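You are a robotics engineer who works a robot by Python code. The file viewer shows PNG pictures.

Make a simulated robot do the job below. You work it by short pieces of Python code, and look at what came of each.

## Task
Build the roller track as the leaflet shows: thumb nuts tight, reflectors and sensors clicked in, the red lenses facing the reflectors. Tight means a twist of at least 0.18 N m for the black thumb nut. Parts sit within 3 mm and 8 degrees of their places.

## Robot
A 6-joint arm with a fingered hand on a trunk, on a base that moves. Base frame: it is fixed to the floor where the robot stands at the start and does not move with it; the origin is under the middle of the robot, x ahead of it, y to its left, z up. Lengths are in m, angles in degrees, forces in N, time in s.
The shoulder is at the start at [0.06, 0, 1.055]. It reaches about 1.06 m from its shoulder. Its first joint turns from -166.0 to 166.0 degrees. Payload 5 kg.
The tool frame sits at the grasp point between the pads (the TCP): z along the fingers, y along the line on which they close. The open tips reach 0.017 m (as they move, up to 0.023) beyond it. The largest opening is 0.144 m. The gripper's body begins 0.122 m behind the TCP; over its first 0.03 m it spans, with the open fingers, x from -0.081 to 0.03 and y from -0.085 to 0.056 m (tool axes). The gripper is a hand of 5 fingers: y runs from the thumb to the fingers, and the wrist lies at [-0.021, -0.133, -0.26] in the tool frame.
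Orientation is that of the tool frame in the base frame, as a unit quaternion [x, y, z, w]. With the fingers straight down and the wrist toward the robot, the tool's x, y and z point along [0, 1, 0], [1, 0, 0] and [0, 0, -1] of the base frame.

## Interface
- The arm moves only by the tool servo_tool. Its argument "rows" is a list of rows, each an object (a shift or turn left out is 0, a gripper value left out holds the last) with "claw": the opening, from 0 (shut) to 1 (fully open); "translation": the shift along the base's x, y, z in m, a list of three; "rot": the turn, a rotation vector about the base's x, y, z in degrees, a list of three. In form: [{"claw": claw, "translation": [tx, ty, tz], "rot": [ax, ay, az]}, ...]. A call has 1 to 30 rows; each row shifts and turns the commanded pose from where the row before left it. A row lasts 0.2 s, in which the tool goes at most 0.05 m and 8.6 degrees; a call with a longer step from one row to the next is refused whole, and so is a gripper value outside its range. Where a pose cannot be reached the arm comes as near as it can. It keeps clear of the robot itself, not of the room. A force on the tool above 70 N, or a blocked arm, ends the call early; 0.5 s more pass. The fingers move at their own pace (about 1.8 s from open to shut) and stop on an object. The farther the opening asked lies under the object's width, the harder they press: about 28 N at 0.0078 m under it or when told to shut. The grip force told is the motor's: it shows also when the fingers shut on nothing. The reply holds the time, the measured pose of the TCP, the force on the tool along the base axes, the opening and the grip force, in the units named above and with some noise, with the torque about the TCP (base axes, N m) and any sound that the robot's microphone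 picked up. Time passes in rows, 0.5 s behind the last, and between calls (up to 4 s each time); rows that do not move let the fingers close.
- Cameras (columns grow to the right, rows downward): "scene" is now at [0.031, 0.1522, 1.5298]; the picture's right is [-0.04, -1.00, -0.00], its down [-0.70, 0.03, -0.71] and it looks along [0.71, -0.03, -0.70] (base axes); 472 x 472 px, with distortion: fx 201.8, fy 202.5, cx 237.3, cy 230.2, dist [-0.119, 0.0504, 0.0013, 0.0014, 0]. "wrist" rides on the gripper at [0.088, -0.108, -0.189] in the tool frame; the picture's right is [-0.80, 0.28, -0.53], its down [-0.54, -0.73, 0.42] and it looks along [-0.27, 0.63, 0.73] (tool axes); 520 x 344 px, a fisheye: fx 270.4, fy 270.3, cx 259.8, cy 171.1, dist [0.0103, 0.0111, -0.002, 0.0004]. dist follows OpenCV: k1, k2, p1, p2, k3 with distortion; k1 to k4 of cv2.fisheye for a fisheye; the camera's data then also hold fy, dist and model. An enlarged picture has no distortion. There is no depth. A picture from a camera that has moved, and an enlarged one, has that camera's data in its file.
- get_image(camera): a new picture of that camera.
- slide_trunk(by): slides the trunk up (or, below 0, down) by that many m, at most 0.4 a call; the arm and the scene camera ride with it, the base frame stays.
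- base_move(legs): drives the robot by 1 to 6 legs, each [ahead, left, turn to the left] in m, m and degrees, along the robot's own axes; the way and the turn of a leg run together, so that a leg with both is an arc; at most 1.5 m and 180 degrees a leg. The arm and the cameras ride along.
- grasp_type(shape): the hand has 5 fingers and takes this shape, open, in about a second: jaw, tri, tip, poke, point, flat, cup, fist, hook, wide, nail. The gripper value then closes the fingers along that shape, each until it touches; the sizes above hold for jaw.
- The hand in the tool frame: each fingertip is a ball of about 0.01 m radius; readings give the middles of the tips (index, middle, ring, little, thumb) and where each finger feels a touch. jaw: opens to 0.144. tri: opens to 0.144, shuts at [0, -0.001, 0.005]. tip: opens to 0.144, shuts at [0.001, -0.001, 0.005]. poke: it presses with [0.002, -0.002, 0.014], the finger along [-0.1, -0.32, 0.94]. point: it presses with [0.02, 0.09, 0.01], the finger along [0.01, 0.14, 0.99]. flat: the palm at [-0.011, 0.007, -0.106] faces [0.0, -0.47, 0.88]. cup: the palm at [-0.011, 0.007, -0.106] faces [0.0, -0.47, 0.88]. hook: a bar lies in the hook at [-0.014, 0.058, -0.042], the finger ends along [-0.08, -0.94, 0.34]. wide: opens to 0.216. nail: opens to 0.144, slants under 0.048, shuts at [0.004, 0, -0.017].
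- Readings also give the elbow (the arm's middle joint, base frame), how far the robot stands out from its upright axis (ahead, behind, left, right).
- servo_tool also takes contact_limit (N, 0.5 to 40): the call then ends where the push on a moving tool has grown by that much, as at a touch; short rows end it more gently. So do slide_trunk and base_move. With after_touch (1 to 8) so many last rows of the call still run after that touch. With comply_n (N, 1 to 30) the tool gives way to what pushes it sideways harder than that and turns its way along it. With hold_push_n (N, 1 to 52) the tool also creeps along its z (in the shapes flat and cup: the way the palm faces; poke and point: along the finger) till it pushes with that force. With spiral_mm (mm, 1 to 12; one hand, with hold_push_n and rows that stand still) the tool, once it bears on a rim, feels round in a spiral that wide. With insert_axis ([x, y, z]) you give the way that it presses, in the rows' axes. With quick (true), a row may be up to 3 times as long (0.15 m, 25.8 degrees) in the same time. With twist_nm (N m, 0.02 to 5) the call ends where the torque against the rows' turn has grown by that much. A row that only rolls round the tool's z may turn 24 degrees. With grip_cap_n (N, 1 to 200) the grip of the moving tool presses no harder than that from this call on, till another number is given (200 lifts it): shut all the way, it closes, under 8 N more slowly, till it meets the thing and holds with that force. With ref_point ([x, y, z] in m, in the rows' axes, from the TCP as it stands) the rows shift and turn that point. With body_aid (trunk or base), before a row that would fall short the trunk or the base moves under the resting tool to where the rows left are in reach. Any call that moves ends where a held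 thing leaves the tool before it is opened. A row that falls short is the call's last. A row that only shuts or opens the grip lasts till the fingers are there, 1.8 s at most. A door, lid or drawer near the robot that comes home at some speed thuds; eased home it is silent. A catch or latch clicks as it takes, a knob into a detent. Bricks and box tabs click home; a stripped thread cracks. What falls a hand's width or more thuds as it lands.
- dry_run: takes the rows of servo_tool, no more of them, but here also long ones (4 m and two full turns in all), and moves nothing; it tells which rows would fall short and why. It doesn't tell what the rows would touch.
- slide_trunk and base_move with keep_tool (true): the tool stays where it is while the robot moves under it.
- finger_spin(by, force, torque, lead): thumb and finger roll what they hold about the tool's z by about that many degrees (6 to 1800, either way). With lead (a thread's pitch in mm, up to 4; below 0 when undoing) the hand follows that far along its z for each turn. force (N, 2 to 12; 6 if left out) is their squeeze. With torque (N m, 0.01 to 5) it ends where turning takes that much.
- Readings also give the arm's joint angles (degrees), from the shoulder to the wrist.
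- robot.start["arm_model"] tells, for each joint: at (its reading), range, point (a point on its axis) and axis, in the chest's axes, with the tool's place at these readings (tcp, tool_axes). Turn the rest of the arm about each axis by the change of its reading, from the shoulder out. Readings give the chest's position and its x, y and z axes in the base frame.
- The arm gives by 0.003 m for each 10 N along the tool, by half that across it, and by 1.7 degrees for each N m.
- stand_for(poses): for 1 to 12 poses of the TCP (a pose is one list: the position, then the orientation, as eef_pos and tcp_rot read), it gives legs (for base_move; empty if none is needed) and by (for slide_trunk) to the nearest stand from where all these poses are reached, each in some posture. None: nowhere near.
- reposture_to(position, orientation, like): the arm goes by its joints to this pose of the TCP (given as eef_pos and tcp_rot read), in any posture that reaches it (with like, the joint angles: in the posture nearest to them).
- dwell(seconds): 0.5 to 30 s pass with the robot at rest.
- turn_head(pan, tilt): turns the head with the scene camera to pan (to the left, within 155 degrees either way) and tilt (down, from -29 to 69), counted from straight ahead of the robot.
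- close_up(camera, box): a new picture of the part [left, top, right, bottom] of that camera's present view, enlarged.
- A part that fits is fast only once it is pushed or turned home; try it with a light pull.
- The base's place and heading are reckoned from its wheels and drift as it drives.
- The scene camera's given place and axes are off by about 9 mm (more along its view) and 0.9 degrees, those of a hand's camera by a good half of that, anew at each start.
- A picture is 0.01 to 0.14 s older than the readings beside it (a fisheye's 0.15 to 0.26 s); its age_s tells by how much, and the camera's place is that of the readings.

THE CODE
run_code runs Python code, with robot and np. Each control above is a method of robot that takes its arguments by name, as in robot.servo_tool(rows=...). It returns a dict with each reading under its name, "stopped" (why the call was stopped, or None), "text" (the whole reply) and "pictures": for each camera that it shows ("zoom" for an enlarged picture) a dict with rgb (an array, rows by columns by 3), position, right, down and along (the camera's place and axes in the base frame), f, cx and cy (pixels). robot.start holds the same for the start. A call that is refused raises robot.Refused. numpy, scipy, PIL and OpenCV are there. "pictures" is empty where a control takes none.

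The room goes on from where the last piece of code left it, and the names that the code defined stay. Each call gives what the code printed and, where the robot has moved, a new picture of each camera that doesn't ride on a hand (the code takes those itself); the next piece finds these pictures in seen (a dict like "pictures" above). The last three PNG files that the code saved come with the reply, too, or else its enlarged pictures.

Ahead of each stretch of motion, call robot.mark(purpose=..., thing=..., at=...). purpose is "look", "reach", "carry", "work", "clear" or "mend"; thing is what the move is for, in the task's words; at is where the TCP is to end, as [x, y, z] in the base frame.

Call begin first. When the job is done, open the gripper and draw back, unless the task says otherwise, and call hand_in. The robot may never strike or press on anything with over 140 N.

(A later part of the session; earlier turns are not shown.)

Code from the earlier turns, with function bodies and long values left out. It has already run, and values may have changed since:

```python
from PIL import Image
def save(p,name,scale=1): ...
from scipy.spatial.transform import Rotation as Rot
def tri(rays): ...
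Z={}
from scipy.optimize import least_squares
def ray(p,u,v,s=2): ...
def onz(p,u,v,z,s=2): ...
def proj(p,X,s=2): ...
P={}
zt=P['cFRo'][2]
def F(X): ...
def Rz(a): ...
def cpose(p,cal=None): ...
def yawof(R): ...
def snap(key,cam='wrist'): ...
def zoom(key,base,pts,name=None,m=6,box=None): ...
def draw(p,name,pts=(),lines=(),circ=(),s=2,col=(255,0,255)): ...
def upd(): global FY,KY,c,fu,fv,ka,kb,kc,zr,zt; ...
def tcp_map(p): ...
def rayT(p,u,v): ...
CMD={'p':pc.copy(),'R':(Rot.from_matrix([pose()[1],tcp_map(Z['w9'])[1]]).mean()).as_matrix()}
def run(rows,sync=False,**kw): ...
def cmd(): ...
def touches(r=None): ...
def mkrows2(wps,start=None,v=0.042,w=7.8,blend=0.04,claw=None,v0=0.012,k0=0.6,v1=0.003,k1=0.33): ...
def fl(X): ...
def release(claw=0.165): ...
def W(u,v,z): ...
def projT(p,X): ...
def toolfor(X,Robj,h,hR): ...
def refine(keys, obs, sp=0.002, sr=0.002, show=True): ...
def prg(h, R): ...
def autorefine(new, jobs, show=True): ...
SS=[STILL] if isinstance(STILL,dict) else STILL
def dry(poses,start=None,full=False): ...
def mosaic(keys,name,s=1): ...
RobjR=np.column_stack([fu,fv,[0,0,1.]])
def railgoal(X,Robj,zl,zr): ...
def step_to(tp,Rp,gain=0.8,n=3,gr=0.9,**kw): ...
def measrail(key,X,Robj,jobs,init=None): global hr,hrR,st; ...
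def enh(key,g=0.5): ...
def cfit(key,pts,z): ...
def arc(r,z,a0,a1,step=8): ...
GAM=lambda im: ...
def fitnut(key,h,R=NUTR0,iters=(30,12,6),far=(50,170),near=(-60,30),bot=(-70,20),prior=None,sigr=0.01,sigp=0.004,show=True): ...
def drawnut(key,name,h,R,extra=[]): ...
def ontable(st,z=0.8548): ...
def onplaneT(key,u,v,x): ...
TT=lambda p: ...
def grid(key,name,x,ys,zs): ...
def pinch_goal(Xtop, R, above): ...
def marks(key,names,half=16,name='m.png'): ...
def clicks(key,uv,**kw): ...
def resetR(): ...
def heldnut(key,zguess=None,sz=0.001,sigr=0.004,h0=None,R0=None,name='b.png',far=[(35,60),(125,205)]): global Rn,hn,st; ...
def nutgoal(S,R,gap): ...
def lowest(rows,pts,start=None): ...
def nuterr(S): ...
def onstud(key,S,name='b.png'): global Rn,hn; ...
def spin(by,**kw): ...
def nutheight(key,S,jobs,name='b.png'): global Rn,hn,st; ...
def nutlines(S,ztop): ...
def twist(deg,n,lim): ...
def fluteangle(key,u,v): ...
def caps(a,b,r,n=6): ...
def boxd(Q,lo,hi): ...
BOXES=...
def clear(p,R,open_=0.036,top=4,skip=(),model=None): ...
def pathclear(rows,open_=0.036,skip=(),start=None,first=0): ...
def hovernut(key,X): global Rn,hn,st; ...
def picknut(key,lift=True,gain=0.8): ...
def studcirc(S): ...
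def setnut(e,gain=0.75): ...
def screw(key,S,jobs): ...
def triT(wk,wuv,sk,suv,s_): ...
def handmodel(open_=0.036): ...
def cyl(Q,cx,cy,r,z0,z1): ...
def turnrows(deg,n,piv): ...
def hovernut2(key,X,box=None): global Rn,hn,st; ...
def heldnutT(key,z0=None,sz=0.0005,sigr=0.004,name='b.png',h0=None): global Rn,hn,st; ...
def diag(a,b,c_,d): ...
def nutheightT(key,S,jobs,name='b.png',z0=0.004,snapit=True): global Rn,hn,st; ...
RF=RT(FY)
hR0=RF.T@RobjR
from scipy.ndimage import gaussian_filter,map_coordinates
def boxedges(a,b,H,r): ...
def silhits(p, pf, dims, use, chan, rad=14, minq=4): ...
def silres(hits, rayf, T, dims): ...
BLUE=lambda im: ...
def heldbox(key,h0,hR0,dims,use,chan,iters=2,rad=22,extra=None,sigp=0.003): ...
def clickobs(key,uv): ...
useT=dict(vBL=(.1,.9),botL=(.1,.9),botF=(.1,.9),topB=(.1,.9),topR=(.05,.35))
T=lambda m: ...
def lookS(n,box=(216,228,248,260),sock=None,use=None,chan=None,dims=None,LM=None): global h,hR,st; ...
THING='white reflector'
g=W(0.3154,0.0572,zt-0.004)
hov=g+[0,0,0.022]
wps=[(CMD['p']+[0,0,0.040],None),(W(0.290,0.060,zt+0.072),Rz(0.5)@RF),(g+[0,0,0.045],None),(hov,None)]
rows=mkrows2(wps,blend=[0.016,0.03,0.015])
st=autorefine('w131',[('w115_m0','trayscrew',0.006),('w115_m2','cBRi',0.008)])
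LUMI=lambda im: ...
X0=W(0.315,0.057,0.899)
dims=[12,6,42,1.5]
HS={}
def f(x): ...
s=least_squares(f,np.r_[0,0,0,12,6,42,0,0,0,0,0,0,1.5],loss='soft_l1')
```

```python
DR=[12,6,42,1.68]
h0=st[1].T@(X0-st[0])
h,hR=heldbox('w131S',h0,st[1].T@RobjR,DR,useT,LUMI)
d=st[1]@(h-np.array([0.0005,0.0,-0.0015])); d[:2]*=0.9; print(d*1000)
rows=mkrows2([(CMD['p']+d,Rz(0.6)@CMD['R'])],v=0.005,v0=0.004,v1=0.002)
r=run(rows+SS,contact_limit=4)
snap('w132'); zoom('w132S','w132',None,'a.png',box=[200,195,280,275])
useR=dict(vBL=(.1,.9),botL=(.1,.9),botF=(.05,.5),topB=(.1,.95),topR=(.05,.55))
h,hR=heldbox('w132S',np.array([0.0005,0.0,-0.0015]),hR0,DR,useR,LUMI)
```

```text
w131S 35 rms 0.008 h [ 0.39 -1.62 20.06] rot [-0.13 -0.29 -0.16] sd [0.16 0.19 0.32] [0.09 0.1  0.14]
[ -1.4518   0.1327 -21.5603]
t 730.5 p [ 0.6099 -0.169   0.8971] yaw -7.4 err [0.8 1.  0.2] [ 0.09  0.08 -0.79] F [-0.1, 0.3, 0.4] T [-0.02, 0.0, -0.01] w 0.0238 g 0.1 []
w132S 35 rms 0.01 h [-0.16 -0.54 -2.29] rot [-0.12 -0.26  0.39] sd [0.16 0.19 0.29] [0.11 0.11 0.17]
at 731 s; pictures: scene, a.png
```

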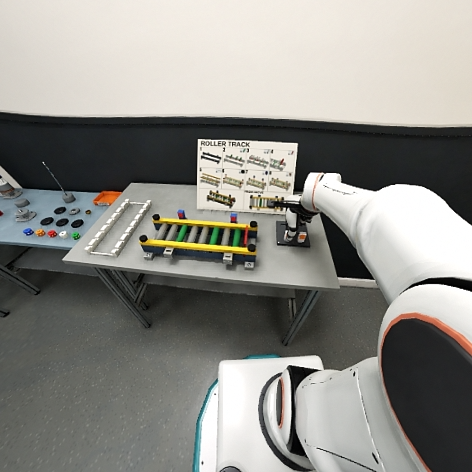

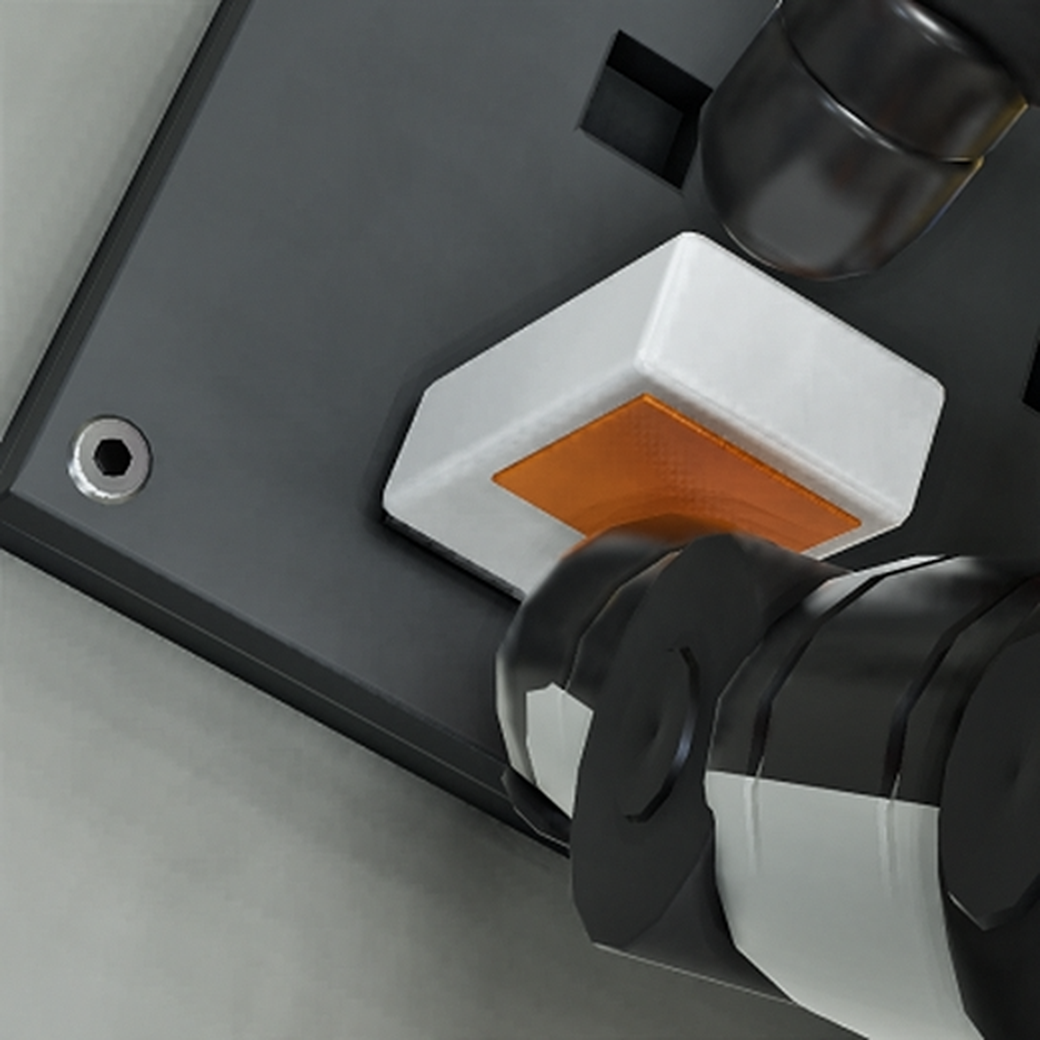

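```python
r=run([{'claw':0.0}],grip_cap_n=25)
t=touches()
if t[0] is not None and t[4] is not None and 0.006<r['grip_width']<0.014:
    robot.mark(purpose='carry',thing=THING,at=fl(W(-0.0895,-0.079,zt+0.040)))
    rows=[{'translation':[0,0,z]} for z in (0.003,0.005,0.007,0.009,0.010,0.009,0.006)]
    r=run(rows+SS)
snap('w133'); zoom('w133S','w133',None,'a.png',box=[200,195,280,275])
useR=dict(vBL=(.1,.9),botL=(.1,.9),botF=(.05,.45),topB=(.86,.99),topR=(.05,.55))
h,hR=heldbox('w133S',np.array([0.0005,0.0,-0.004]),hR0,DR,useR,LUMI)
snap('s133','scene'); g=CMD['p']-[0,0,0.025]; zoom('s133z','s133',[g+0.02,g-0.02],'c.png')
```

```text
t 732.1 p [ 0.6101 -0.1695  0.897 ] yaw -7.0 err [1.  0.5 0.1] [-0.01 -0.16 -0.38] F [1.2, 0.2, -0.2] T [0.03, -0.09, 0.0] w 0.0057 g 24.6 ['mean force: [0.19, 0.1, 0.18]', 'touch: [[0.0008, 0.0051, 0.006], -, -, -, [-0.0004, -0.0067, 0.0041]]']
w133S 32 rms 0.015 h [-0.01 -1.33 -3.38] rot [-0.37 -0.5  -1.89] sd [0.28 0.39 0.51] [0.29 0.19 0.31]
at 732 s; pictures: scene, a.png, c.png
```

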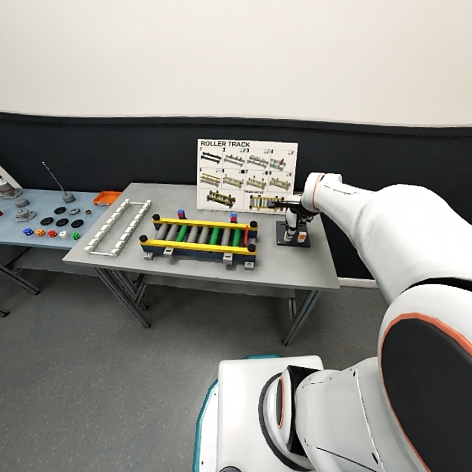

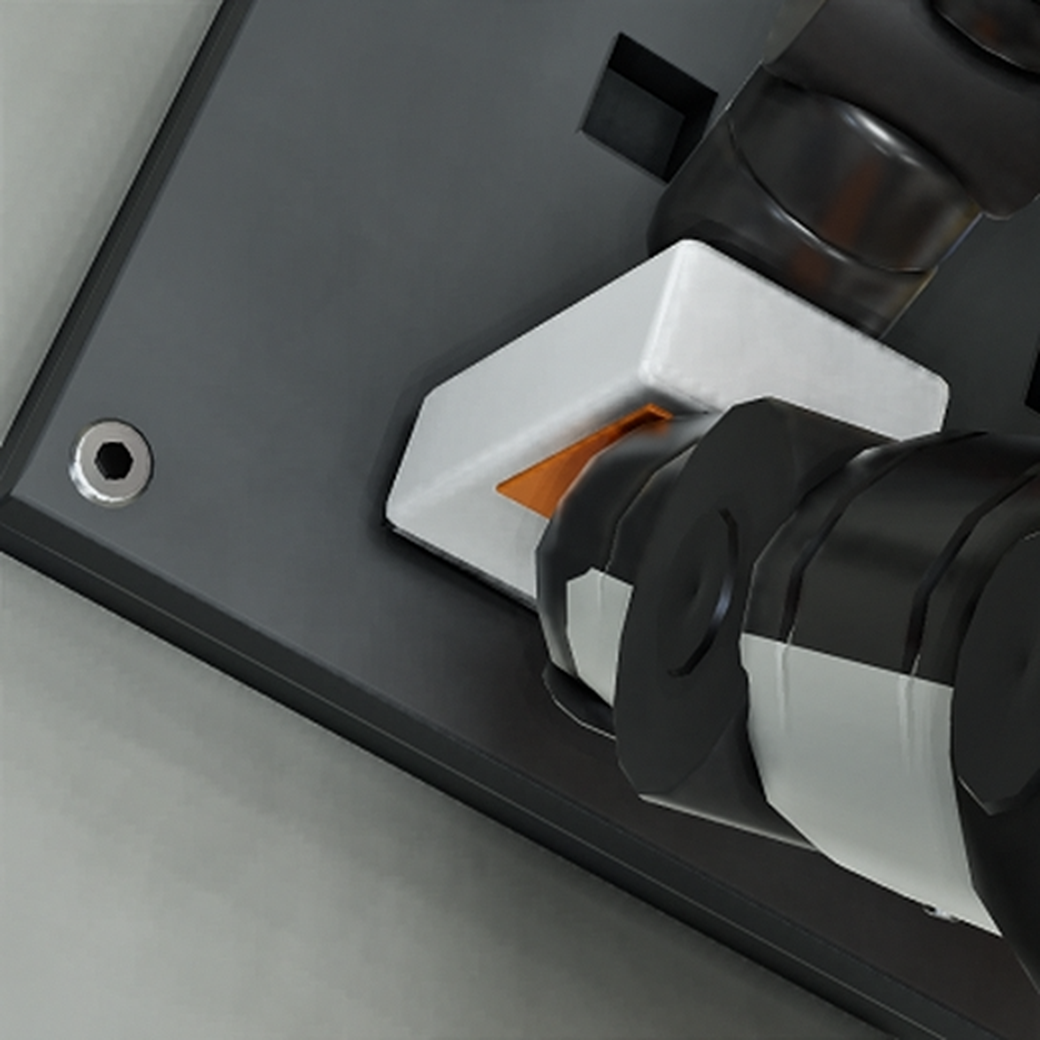

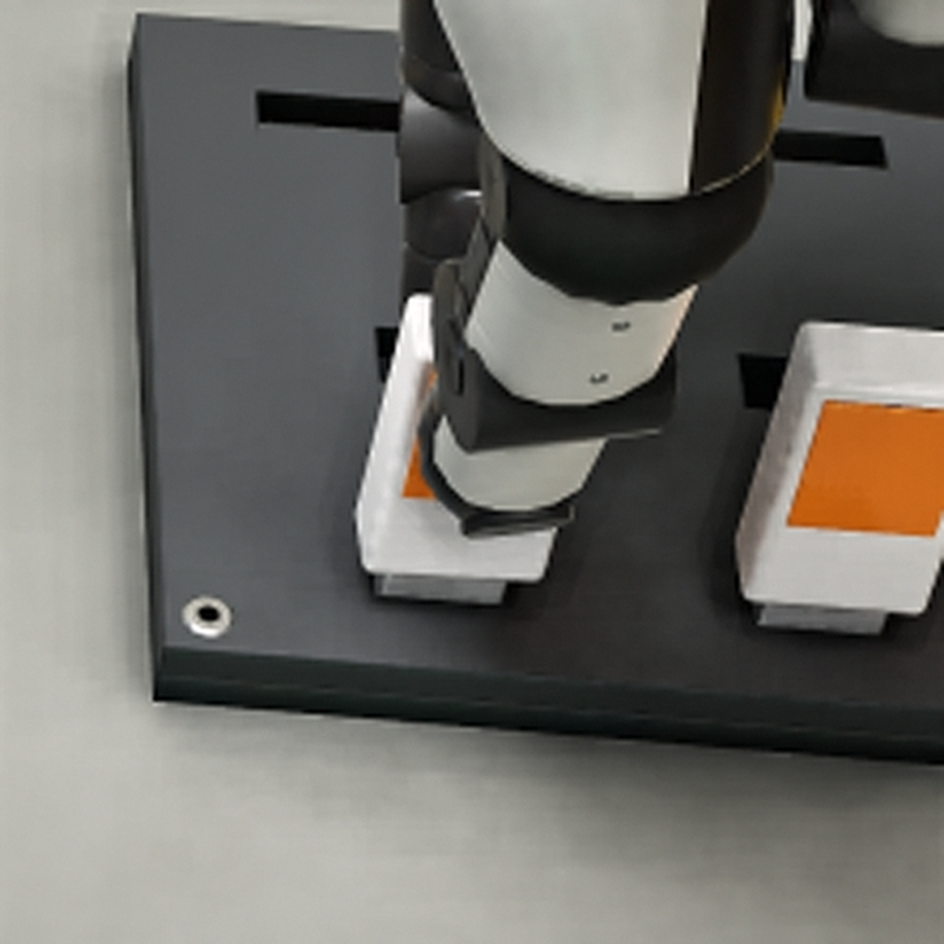

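```python
robot.mark(purpose='carry',thing=THING,at=fl(W(-0.0895,-0.079,zt+0.040)))
rows=[{'translation':[0,0,z]} for z in (0.003,0.005,0.007,0.009,0.010,0.009,0.006)]
r=run(rows+SS)
snap('w134'); zoom('w134S','w134',None,'a.png',box=[200,195,280,275])
useR=dict(vBL=(.1,.9),botL=(.1,.9),botF=(.05,.45),topB=(.82,.99),topR=(.0,.3))
h,hR=heldbox('w134S',h,hR,DR,useR,LUMI)
snap('s134','scene'); g=CMD['p']-[0,0,0.025]; zoom('s134z','s134',[g+0.02,g-0.02],'c.png')
```

```text
t 734.0 p [ 0.609  -0.1707  0.9462] yaw -6.9 err [-0.1 -0.7  0.3] [ 0.08 -0.09 -0.3 ] F [-0.5, -0.8, -0.6] T [-0.02, -0.02, 0.02] w 0.0056 g 25.3 ['touch: [[0.0006, 0.0048, 0.0062], -, -, -, [0.0002, -0.0069, 0.0033]]']
w134S 35 rms 0.048 h [-0.17 -0.92 -3.17] rot [ 1.44 -0.56 -2.6 ] sd [0.26 0.37 0.48] [0.28 0.18 0.31]
at 734 s; pictures: scene, a.png, c.png
```

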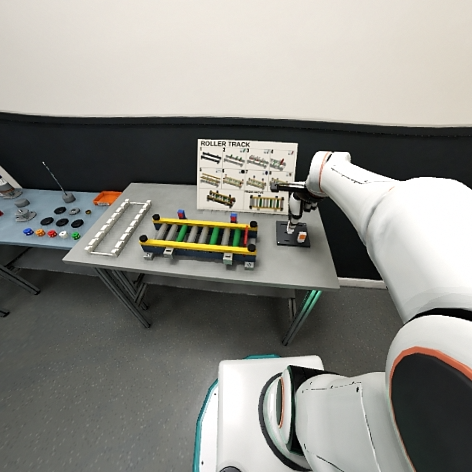

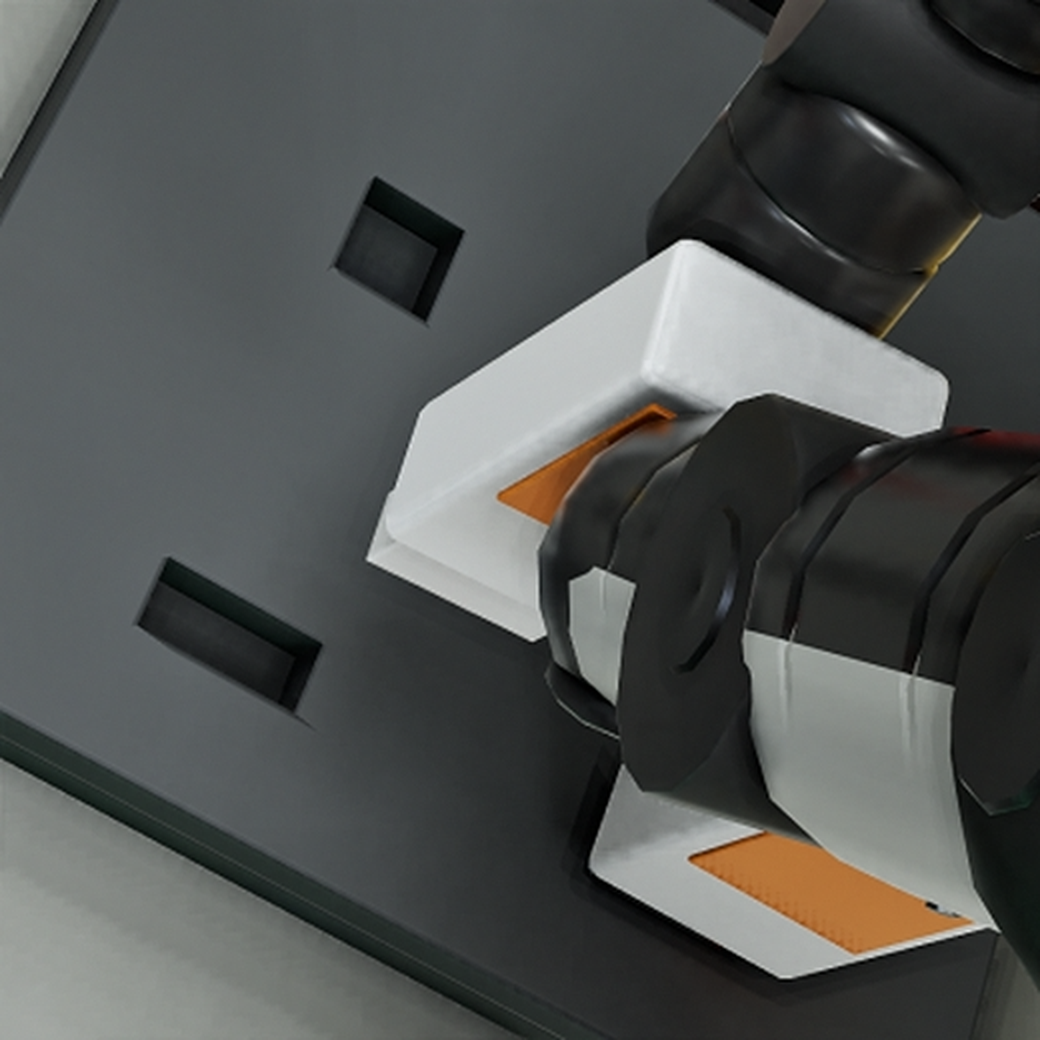

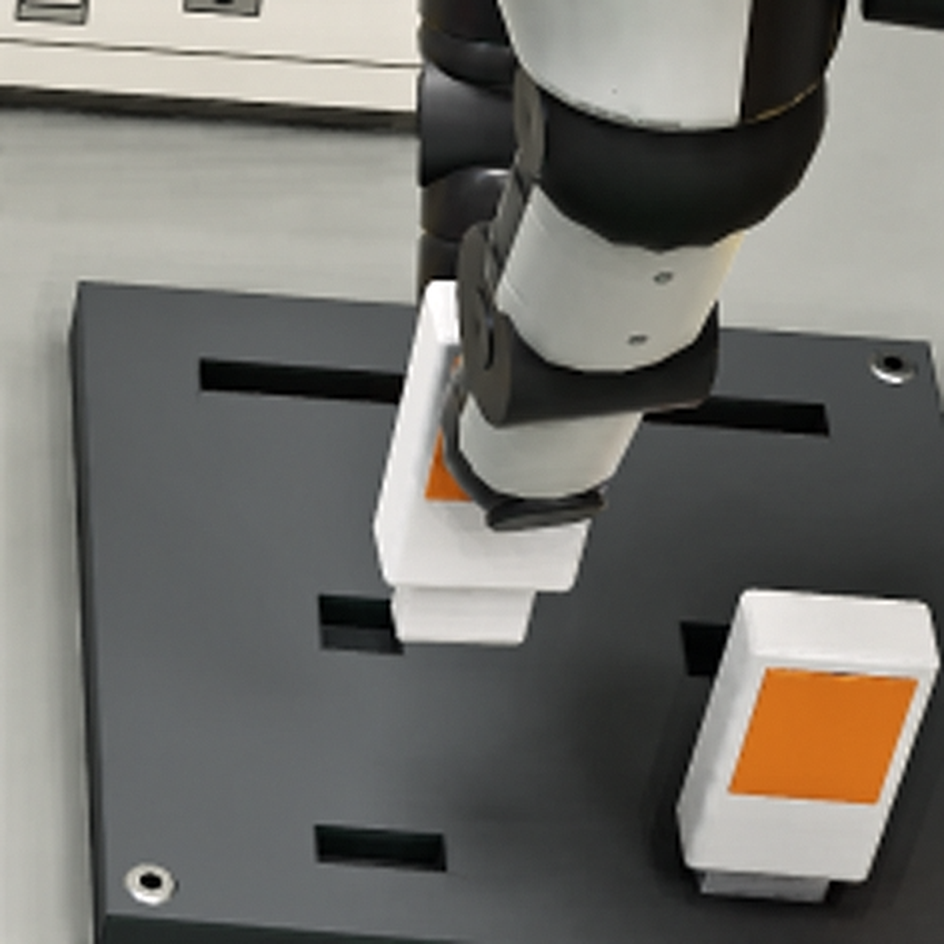

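```python
_boxedges=boxedges
def alledges(dims,plug):
    E={k:(v,dims[3]) for k,v in _boxedges(*dims).items()}
    a,b,L,r=plug; A,B,Zb=a-r,b-r,-dims[2]-L+r
    E['pL']=(((-A,B,Zb),(-A,-B,Zb)),r); E['pF']=(((-A,-B,Zb),(A,-B,Zb)),r)
    return E
def hits2(p,pf,E,use,chan,rad=14,minq=3,sg=-1):
    I=gaussian_filter(chan(np.asarray(p['rgb']).astype(float)),0.8); cen=pf(np.array([[0,0,-21.]]))[0]; out=[]
    sc=np.linalg.norm(np.diff(pf(np.array([[0,0,0],[1.,0,0]])),axis=0))
    for k,(t0,t1) in use.items():
        a,b=pf(np.array(E[k][0],float)); t=(b-a)/np.linalg.norm(b-a); n=np.array([t[1],-t[0]]); n*=np.sign(n@((a+b)/2-cen))
        for q in np.linspace(t0,t1,7):
            m=a+(b-a)*q+n*sc*E[k][1]; s=np.arange(-rad,rad+.01,0.5)
            prof=np.mean([map_coordinates(I,[((m+t*w)[1]+n[1]*s+.5)/2-.5,((m+t*w)[0]+n[0]*s+.5)/2-.5],order=1) for w in(-4,0,4)],0)
            g=np.gradient(prof)*4; g=np.abs(g) if sg==0 else g*sg; j=np.argmax(g)
            if g[j]<minq or j<3 or j>len(s)-4: continue
            w=np.clip(g[max(0,j-5):j+6]-0.5*g[j],0,None); sj=(w*s[max(0,j-5):j+6]).sum()/w.sum(); out.append((k,*(m+n*sj)))
    return out
def res2(hits,rayf,T,E):
    cen=T(np.array([0,0,-21.])); out=[]
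    for k,u,v in hits:
        o,d=rayf(u,v); A,B=T(np.array(E[k][0][0],float)),T(np.array(E[k][0][1],float)); n=np.cross(d,B-A); n/=np.linalg.norm(n); n*=np.sign(n@((A+B)/2-cen))
        out.append(n@(o-A)*1000-E[k][1])
    return np.array(out)
p=Z['w134S']
def f(x):
    M=np.array([(-x[0],-x[1],-42-x[2]),(x[0],-x[1],-42-x[2]),(-x[0],x[1],-42-x[2])]); return (projT(p,h+M/1000@hR.T)-[[366,561],[535,641],[390,492]]).ravel()
s=least_squares(f,[8.5,3.5,11]); print(s.x,s.fun)
PR=[s.x[0],s.x[1],s.x[2],0.3]
useR2=dict(vBL=(.1,.9),botL=(.0,.55),topB=(.84,.99),topR=(.0,.3),pL=(.1,.9),pF=(.08,.9))
hits=hits2(p,lambda M:projT(p,h+M/1000@hR.T),alledges(DR,PR),useR2,LUMI)
hits+=hits2(p,lambda M:projT(p,h+M/1000@hR.T),alledges(DR,PR),dict(topB=(0.0,0.1)),LUMI)
def f(x):
    R=Rot.from_rotvec(x[3:6]).as_matrix()@hR; X=h+x[:3]/1000
    o=res2(hits,lambda u,v:rayT(p,u,v),lambda m:X+R@m/1000,alledges(DR,[x[6],x[7],x[8],0.3]))/0.05
    M=np.array([(x[6]-.1,-x[7]+.1,-42-x[8]+.1),(-x[6]+.1,x[7]-.1,-42-x[8]+.1)])
    return np.r_[o,(projT(p,X+M/1000@R.T)-[[535,641],[390,492]]).ravel()/1.5,(x[8]-11)/0.3,x[:3]/3]
s=least_squares(f,np.r_[np.zeros(6),PR[:3]],loss='soft_l1'); print(np.round(s.x,3),np.degrees(s.x[3:6]),np.round(s.fun,1))
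pp=Z['w134S']; stt=tcp_map(Z['w134'])
print([np.round(F(onz(pp,*q,0.8516)),2) for q in [(135,624),(166,556),(322,642),(298,714)]])
```

```text
[ 7.996   3.066  10.6577] [ 0.4501 -2.1613 -1.855   0.5654 -0.25   -1.3132]
[ 0.096 -0.127 -0.16  -0.002 -0.002 -0.002  8.099  3.164 10.941] [-0.1232 -0.0983 -0.117 ] [-0.4 -0.2 -0.1  0.   0.2  0.3  0.5 -0.   0.2  0.1  0.1 -0.1 -0.1 -0.2 -0.3 -0.2 -0.1  0.1  0.  -0.1  0.2 -0.1  0.   0.2  0.1  0.2  0.  -0.7 -0.1  0.   0.
  0.1  0.1  0.  -0.1  0.3 -0.  -0.1  0.1  0.2  0.1 -0.  -0.3  0.4  0.2  0.1 -0.  -0.   0.1 -1.3  0.4 -0.5 -0.6 -0.2  0.  -0.  -0.1]
[array([306.78,  54.5 , -48.86]), array([306.73,  61.5 , -48.86]), array([324.01,  61.72, -48.86]), array([324.58,  54.61, -48.86])]
at 734 s; pictures: none, as the robot has not moved
```

```python
PR=[8.1,3.15,11,0.3]
def heldbox2(key,h0,hR0,E,uses,chan,iters=2,rad=20,sg=-1,sigp=0.003):
    h,hR=h0,hR0; p=Z[key]
    for it in range(iters):
        hits=[]
        for use in uses: hits+=hits2(p,lambda M:projT(p,h+M/1000@hR.T),E,use,chan,rad=rad if it==0 else 9,sg=sg)
        def f(x):
            R=Rot.from_rotvec(x[3:]).as_matrix()@hR0; X=h0+x[:3]
            return np.r_[res2(hits,lambda u,v:rayT(p,u,v),lambda m:X+R@m/1000,E)/0.05,x[:3]/sigp,x[3:]/0.1]
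        s=least_squares(f,np.zeros(6),x_scale=0.001,loss='soft_l1'); h=h0+s.x[:3]; hR=Rot.from_rotvec(s.x[3:]).as_matrix()@hR0
    sd=np.sqrt(np.diag(np.linalg.inv(s.jac.T@s.jac)))
    print(key,len(hits),'rms',np.round(np.std(s.fun[:len(hits)])*0.05,3),'h',np.round(h*1000,2),'rot',np.round(np.degrees(Rot.from_matrix(hR@(RF.T@RobjR).T).as_rotvec()),2),'sd',np.round(sd[:3]*1000,2),np.round(np.degrees(sd[3:]),2))
    return h,hR
ER=alledges(DR,PR); USR=[useR2,dict(topB=(0.0,0.1))]
h,hR=heldbox2('w134S',h,hR,ER,USR,LUMI)
print(F(P['sockFL']),F(P['sockFR']))
HB=W(-0.090,-0.079,zt)
tp,Rp=toolfor(HB+[0,0,0.053+0.009],RobjR,h,hR); Rp=Rz(0.5)@Rp
wps=[(W(0.300,0.052,zt+0.097),None),(W(-0.082,-0.077,zt+0.092),Rp),(tp,Rp)]
rows=mkrows2(wps,blend=[0.04,0.03])
pp,RR=cmd()
for i,row in enumerate(rows):
    pp=pp+row['translation']; RR=Rot.from_rotvec(np.radians(row['rot'])).as_matrix()@RR
    print(i,np.round(F(pp+RR@(h+hR@[0,0,-0.053])),0),end='; ')
print(len(rows),pathclear(rows,skip=('refL',)),robot.dry_run(rows=rows)['text'].split('\n')[0])
```

```text
w134S 49 rms 0.011 h [-0.05 -1.06 -3.36] rot [ 1.3  -0.69 -2.7 ] sd [0.13 0.15 0.24] [0.06 0.07 0.1 ]
[-90.345  -79.039    0.2025] [109.7947 -79.2019   0.2056]
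0 [312.  52.  11.]; 1 [300.  49.  36.]; 2 [263.  37.  47.]; 3 [225.  24.  46.]; 4 [186.  11.  46.]; 5 [147.  -2.  45.]; 6 [109. -14.  45.]; 7 [ 70. -27.  44.]; 8 [ 31. -40.  44.]; 9 [ -7. -53.  43.]; 10 [-37. -63.  43.]; 11 [-59. -70.  42.]; 12 [-75. -75.  39.]; 13 [-84. -78.  31.]; 14 [-87. -79.  23.]; 15 [-88. -79.  17.]; 16 [-89. -79.  12.]; 17 [-90. -79.   9.]; 18 (50.3, 'railF', 17) every row is in reach
at 734 s; pictures: scene
```

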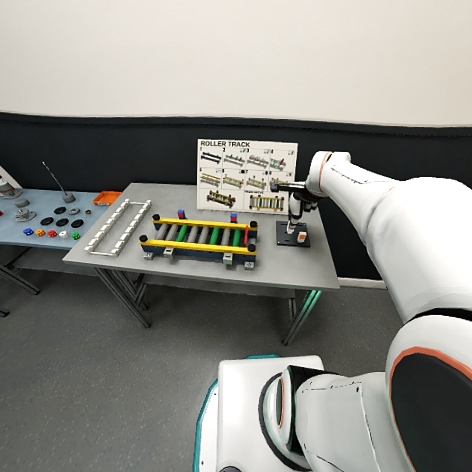

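```python
r=run(rows+SS)
snap('w135'); save(Z['w135'],'b.png',2); zoom('w135S','w135',None,'a.png',box=[200,200,280,280])
h,hR=heldbox2('w135S',h,hR,ER,USR,LUMI,sg=0,rad=10)
snap('s135','scene'); g=HB+[0,0,0.01]; zoom('s135z','s135',[g+0.015,g-0.015],'c.png',m=2)
```

```text
t 737.8 p [0.531  0.2495 0.9589] yaw -10.1 err [ 0.  -0.2 -0.2] [-0.12  0.05 -0.25] F [0.2, -0.3, 0.0] T [0.0, -0.02, -0.01] w 0.0058 g 24.4 ['touch: [[0.0009, 0.0049, 0.0056], -, -, -, [0.0001, -0.0062, 0.0039]]']
w135S 49 rms 0.08 h [ 0.3  -1.24 -3.38] rot [ 1.19 -0.7  -2.53] sd [0.13 0.16 0.25] [0.07 0.08 0.1 ]
at 738 s; pictures: scene, b.png, a.png, c.png
```

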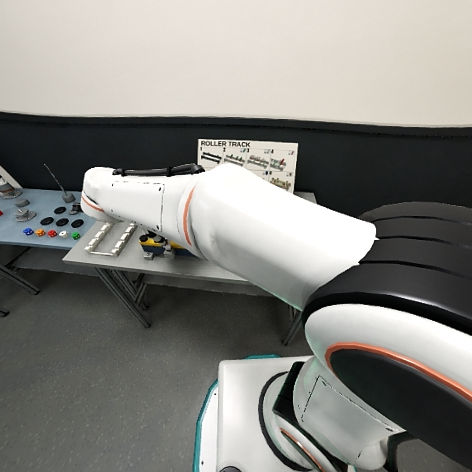

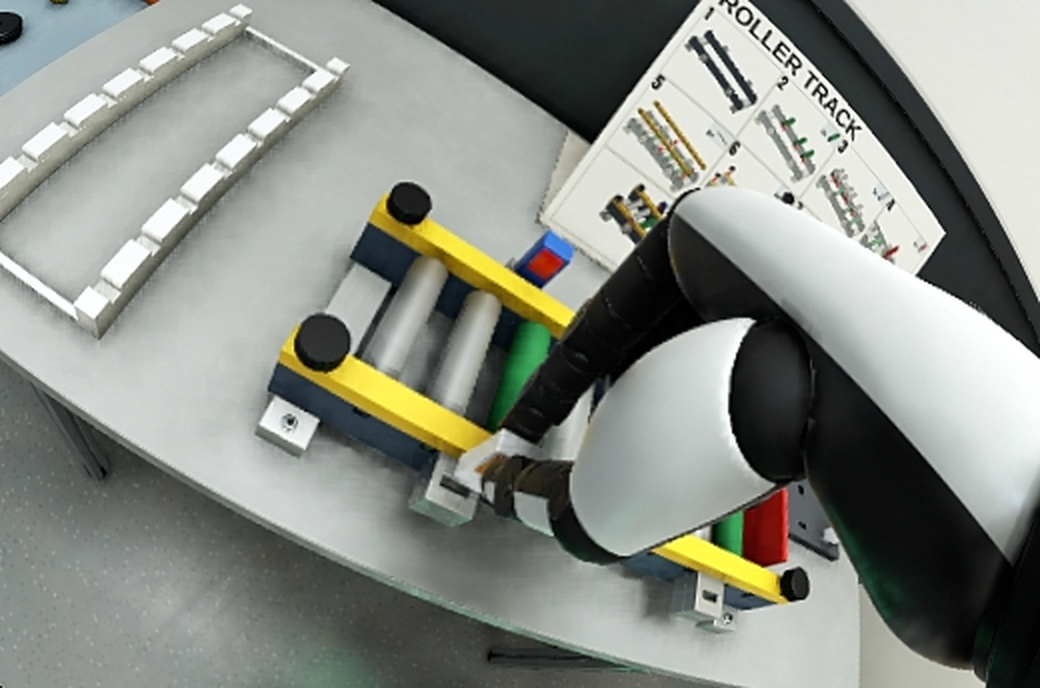

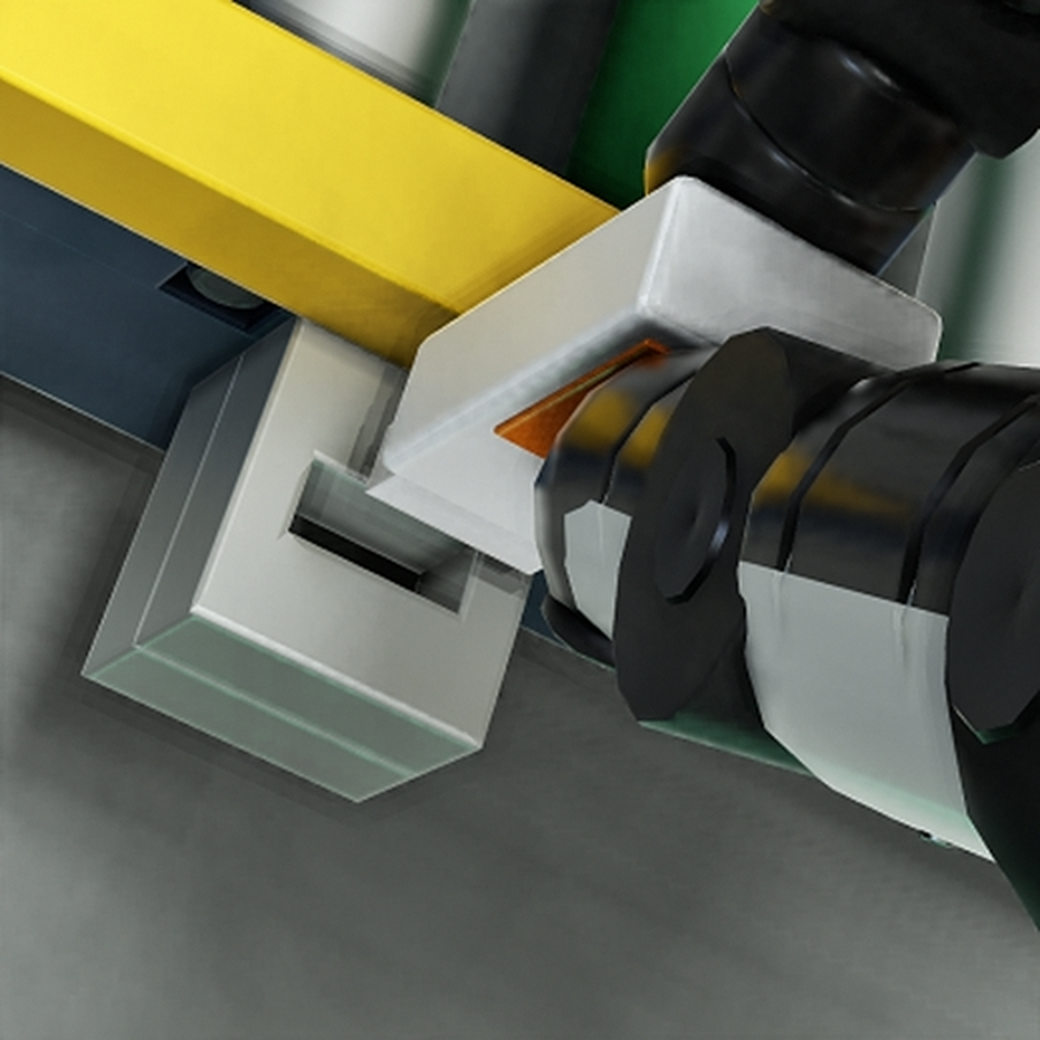

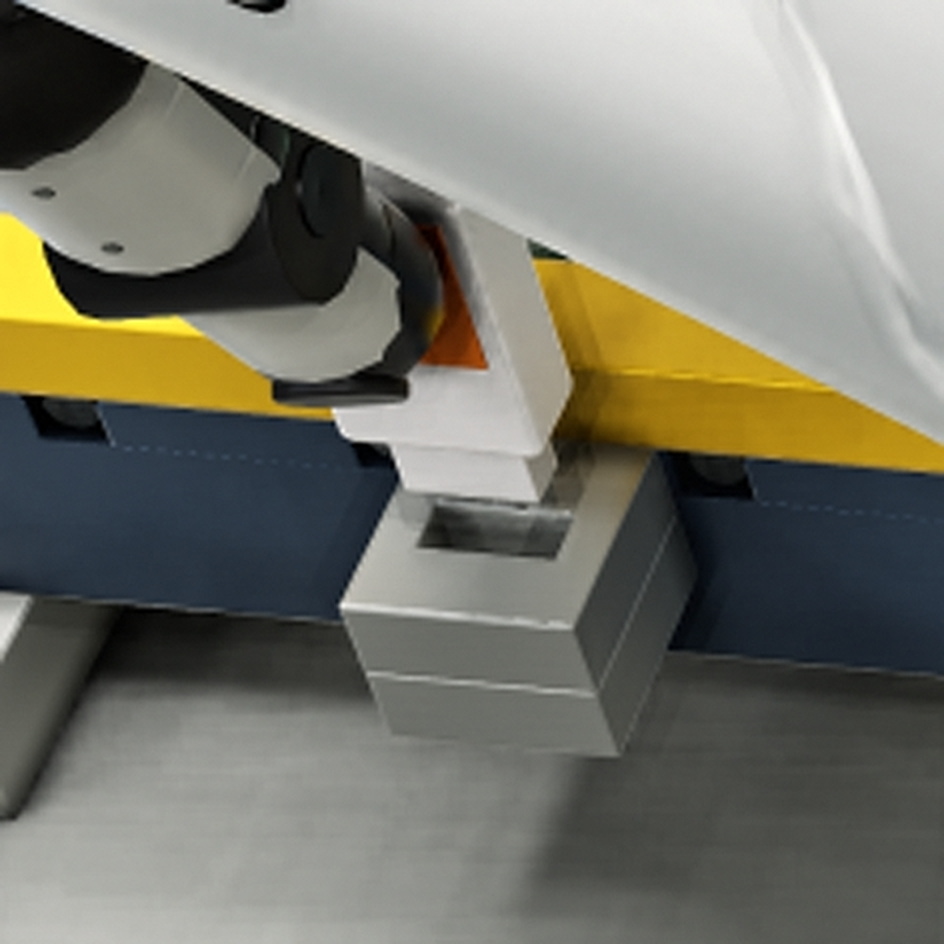

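```python
marks('w135',['screwFL','cBLi','sockFR','screwFR'])
zoom('w135P','w135',None,'a.png',box=[214,230,246,262])
```

```text
0 screwFL [269.8 257.5]
1 cBLi [271.3 264.5]
2 sockFR [260.2 254.3]
3 screwFR [256.1 259. ]
at 738 s; pictures: m.png, a.png
```

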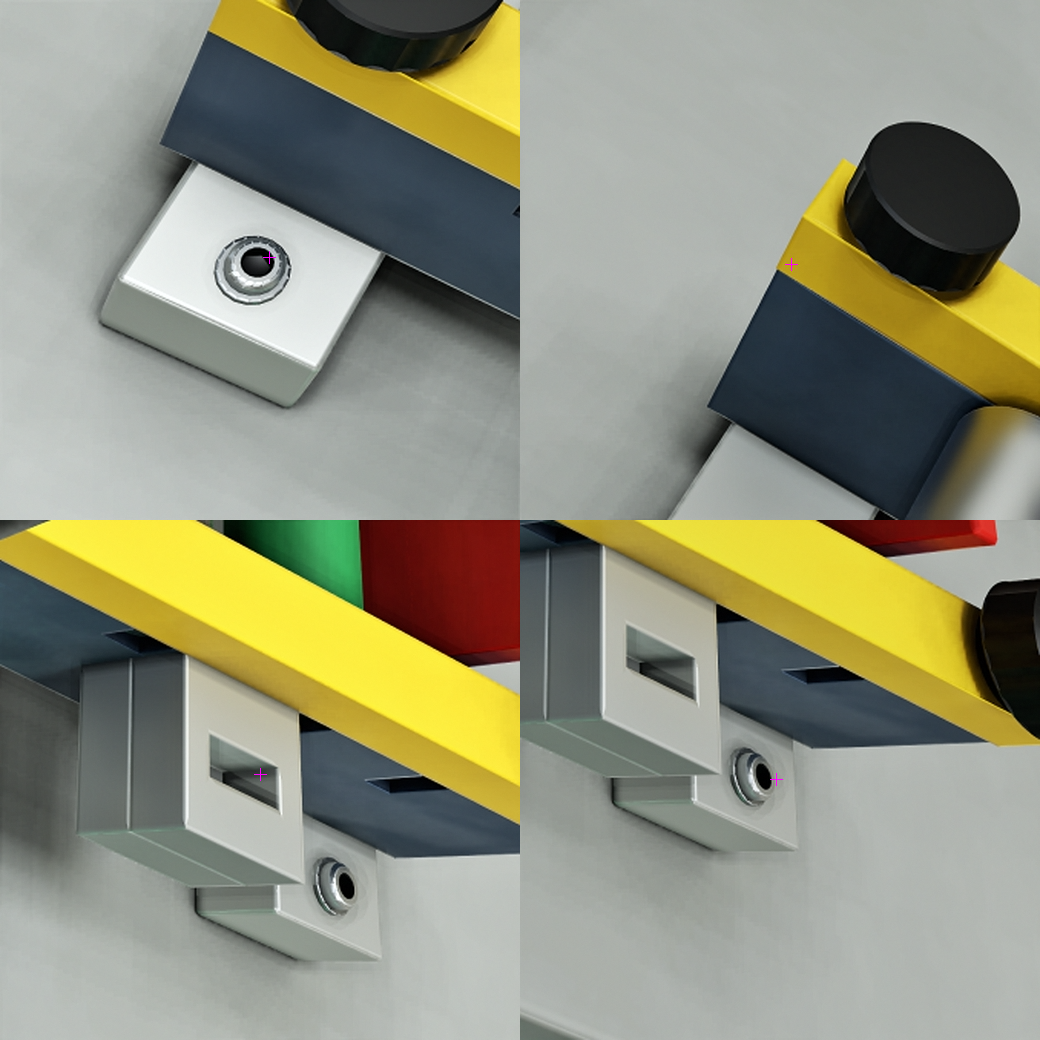

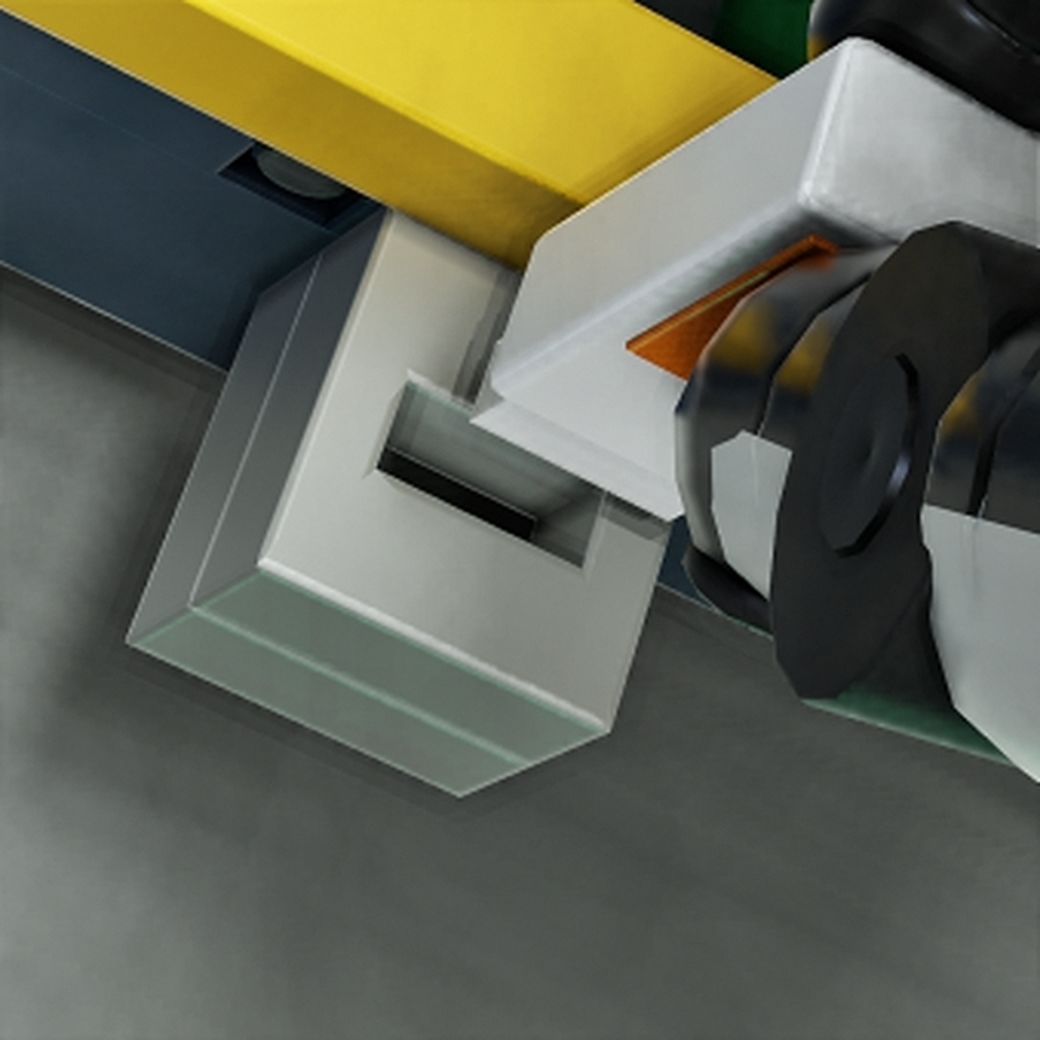

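```python
ob=clickobs('w135',[(257,261),(777,269),(245,771),(763,777)])
refine('w135',ob); st=tcp_map(Z['w135']); print(F(st[0]))
p=Z['w135P']
for q in [(375,468),(582,568),(408,379),(260,566),(610,730)]: print(q,F(onz(p,*q,zt)))
PL=[(0,0,-53),(-8.1,-3.15,-53),(8.1,-3.15,-53),(0,0,0)]
for m in PL: print(m,F(st[0]+st[1]@(h+hR@(np.array(m)/1000))))
print(projT(p,h+np.array([(-8,-3.05,-52.9),(8,-3.05,-52.9)])/1000@hR.T),'seen (470,422),(669,520)')
ps=Z['s135z']
T=lambda m: st[0]+st[1]@(h+hR@(np.array(m,float)/1000))
for q in [(416,546),(556,559),(340,605),(575,627)]:
    print(q,F(onz(ps,*q,zt)))
for m in [(-8,-3.05,-52.9),(8,-3.05,-52.9),(8,3.05,-52.9)]: print(m,proj(ps,T(m)))
```

```text
adj [ 0.02 -0.08 -0.09] [-0.2 -1.3  2. ] res [-1.  -0.6  1.1  0.5  0.3  1.5 -0.1 -1.6]
[-88.6581 -77.526   61.0321]
(375, 468) [-98.4163 -82.5829   0.    ]
(582, 568) [-81.6162 -82.5388   0.    ]
(408, 379) [-98.3296 -75.7414   0.    ]
(260, 566) [-103.7047  -92.1686    0.    ]
(610, 730) [-76.0451 -92.0654   0.    ]
(0, 0, -53) [-89.0027 -78.6115  11.3858]
(-8.1, -3.15, -53) [-97.1065 -81.7518  11.3766]
(8.1, -3.15, -53) [-80.9065 -81.7712  11.3677]
(0, 0, 0) [-88.9741 -78.841   64.3853]
[[469.2534 421.055 ]
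 [670.0514 520.6907]] seen (470,422),(669,520)
(416, 546) [-98.5376 -83.0615   0.    ]
(556, 559) [-81.65   -83.1425   0.    ]
(340, 605) [-104.015   -92.5615    0.    ]
(575, 627) [-75.9513 -92.6885   0.    ]
(-8, -3.05, -52.9) [408.5831 473.5391]
(8, -3.05, -52.9) [542.832  485.5141]
(8, 3.05, -52.9) [561.2975 445.4163]
at 738 s; pictures: none, as the robot has not moved
```

```python
def plugtri(wk,sk,hole_w,hole_s,plug_w,plug_s,Xh):
    # hole_w/hole_s: pixels of the hole's front corners Xh in both pictures; offsets are taken out
    ow=np.mean([np.array(q)-proj(Z[wk],X) for q,X in zip(hole_w,Xh)],0); os_=np.mean([np.array(q)-proj(Z[sk],X) for q,X in zip(hole_s,Xh)],0)
    out=[]
    for a,b in zip(plug_w,plug_s):
        X,e=tri([ray(Z[wk],*(np.array(a)-ow)),ray(Z[sk],*(np.array(b)-os_))]); out.append(F(X)); print(np.round(F(X),2),round(e[0]*1000,2))
    print('offsets',np.round(ow,1),np.round(os_,1),'centre',np.round(np.mean(out,0)+[0,3.05,0],2)); return np.mean(out,0)+[0,3.05,0]
XhL=[W(-0.0984,-0.08256,zt),W(-0.0816,-0.08256,zt)]
plugtri('w135P','s135z',[(375,468),(582,568)],[(416,546),(556,559)],[(470,422),(669,520)],[(404,488),(538,502)],XhL)
draw(Z['s135z'],'c.png',pts=[T((-8,-3.05,-52.9)),T((8,-3.05,-52.9)),T((11.5,-5.5,-41.5))]+XhL,s=2); Image.open('c.png').crop((300,380,640,660)).resize((1020,840),Image.LANCZOS).save('c.png')
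```

```text
[-96.98 -82.02  10.82] 0.61
[-81.06 -81.99  10.54] 0.72
offsets [-0.2 -0.1] [-2.4  3.5] centre [-89.02 -78.95  10.68]
at 738 s; pictures: c.png
```

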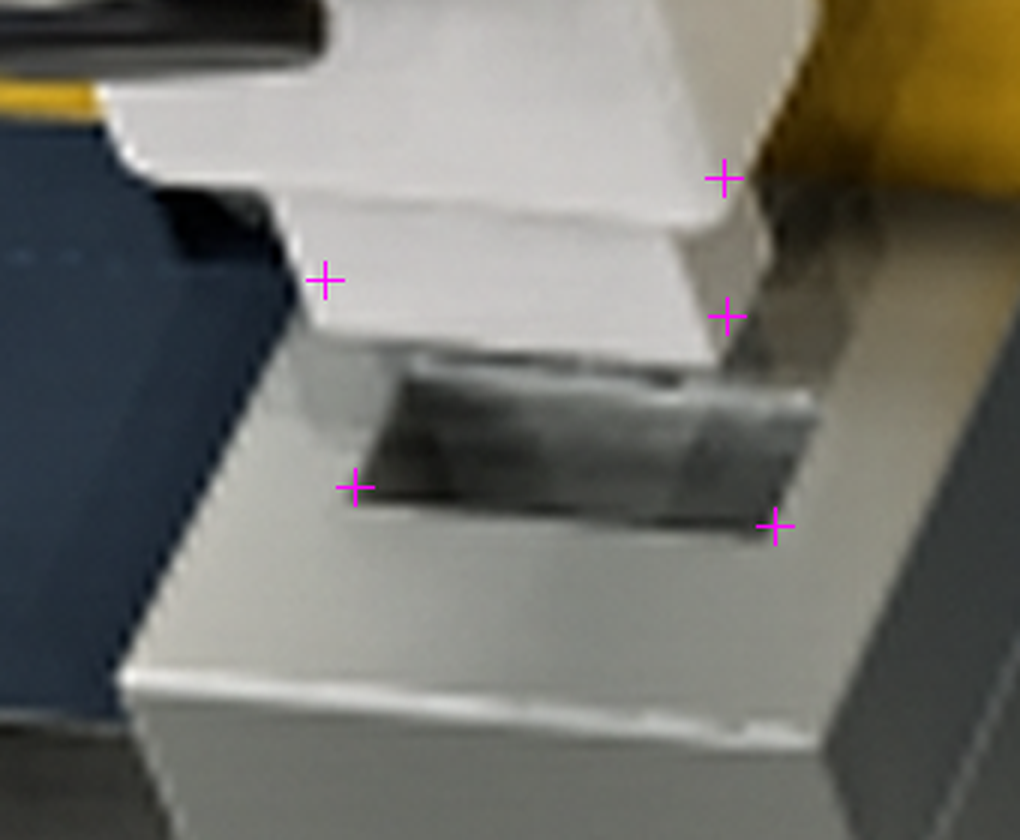

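```python
snap('s136','scene'); g=HB+[0,0,0.01]; zoom('s136z','s136',[g+0.015,g-0.015],None,m=2)
draw(Z['s136z'],'c.png',pts=[T((-8,-3.05,-52.9)),T((8,-3.05,-52.9)),T((11.5,-5.5,-41.5))]+XhL,s=2); Image.open('c.png').crop((300,380,640,660)).resize((1020,840),Image.LANCZOS).save('c.png')
print(F(cpose(Z['s136z'])[0]),F(cpose(Z['s135z'])[0]))
for q in [(289,528),(460,612)]: print(F(onz(Z['w135S'],*q,zt)))
```

```text
[ 183.3341 -480.5928  509.6227] [ 183.3341 -480.5928  509.6227]
[-98.3659 -82.2811   0.    ]
[-81.4876 -82.3416   0.    ]
at 738 s; pictures: c.png
```

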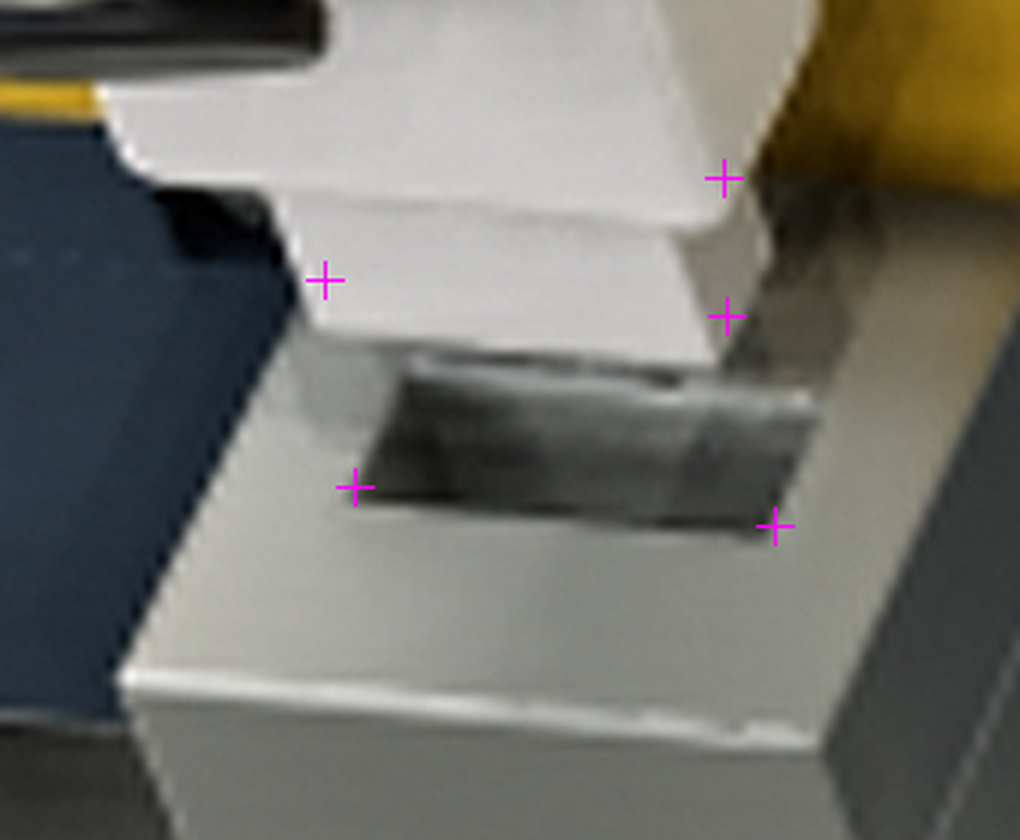

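```python
rr=robot.get_image(camera='wrist'); print(rr['text'][:600]); print({k:v for k,v in rr['pictures']['wrist'].items() if k!='rgb'})
snap('w136'); zoom('w136P','w136',None,'a.png',box=[214,230,246,262])
print(np.abs(np.asarray(Z['w136P']['rgb']).astype(float)-np.asarray(Z['w135P']['rgb'])).mean())
print(Z['w135'].get('age_s'),Z['s135'].get('age_s'),Z['s136'].get('age_s'))
```

```text
taken
{'position': array([0.4353, 0.3526, 1.147 ]), 'right': array([ 0.1263, -0.838 ,  0.5308]), 'down': array([-0.7995, -0.4028, -0.4455]), 'along': array([ 0.5871, -0.3682, -0.7209]), 'f': 270.4, 'cx': 259.8, 'cy': 171.1, 'fy': 270.3, 'dist': array([ 0.0103,  0.0111, -0.002 ,  0.0004]), 'model': 'fisheye', 'age_s': 0.187}
1.1981496548323471
0.187 0.044 0.044
at 738 s; pictures: a.png
```

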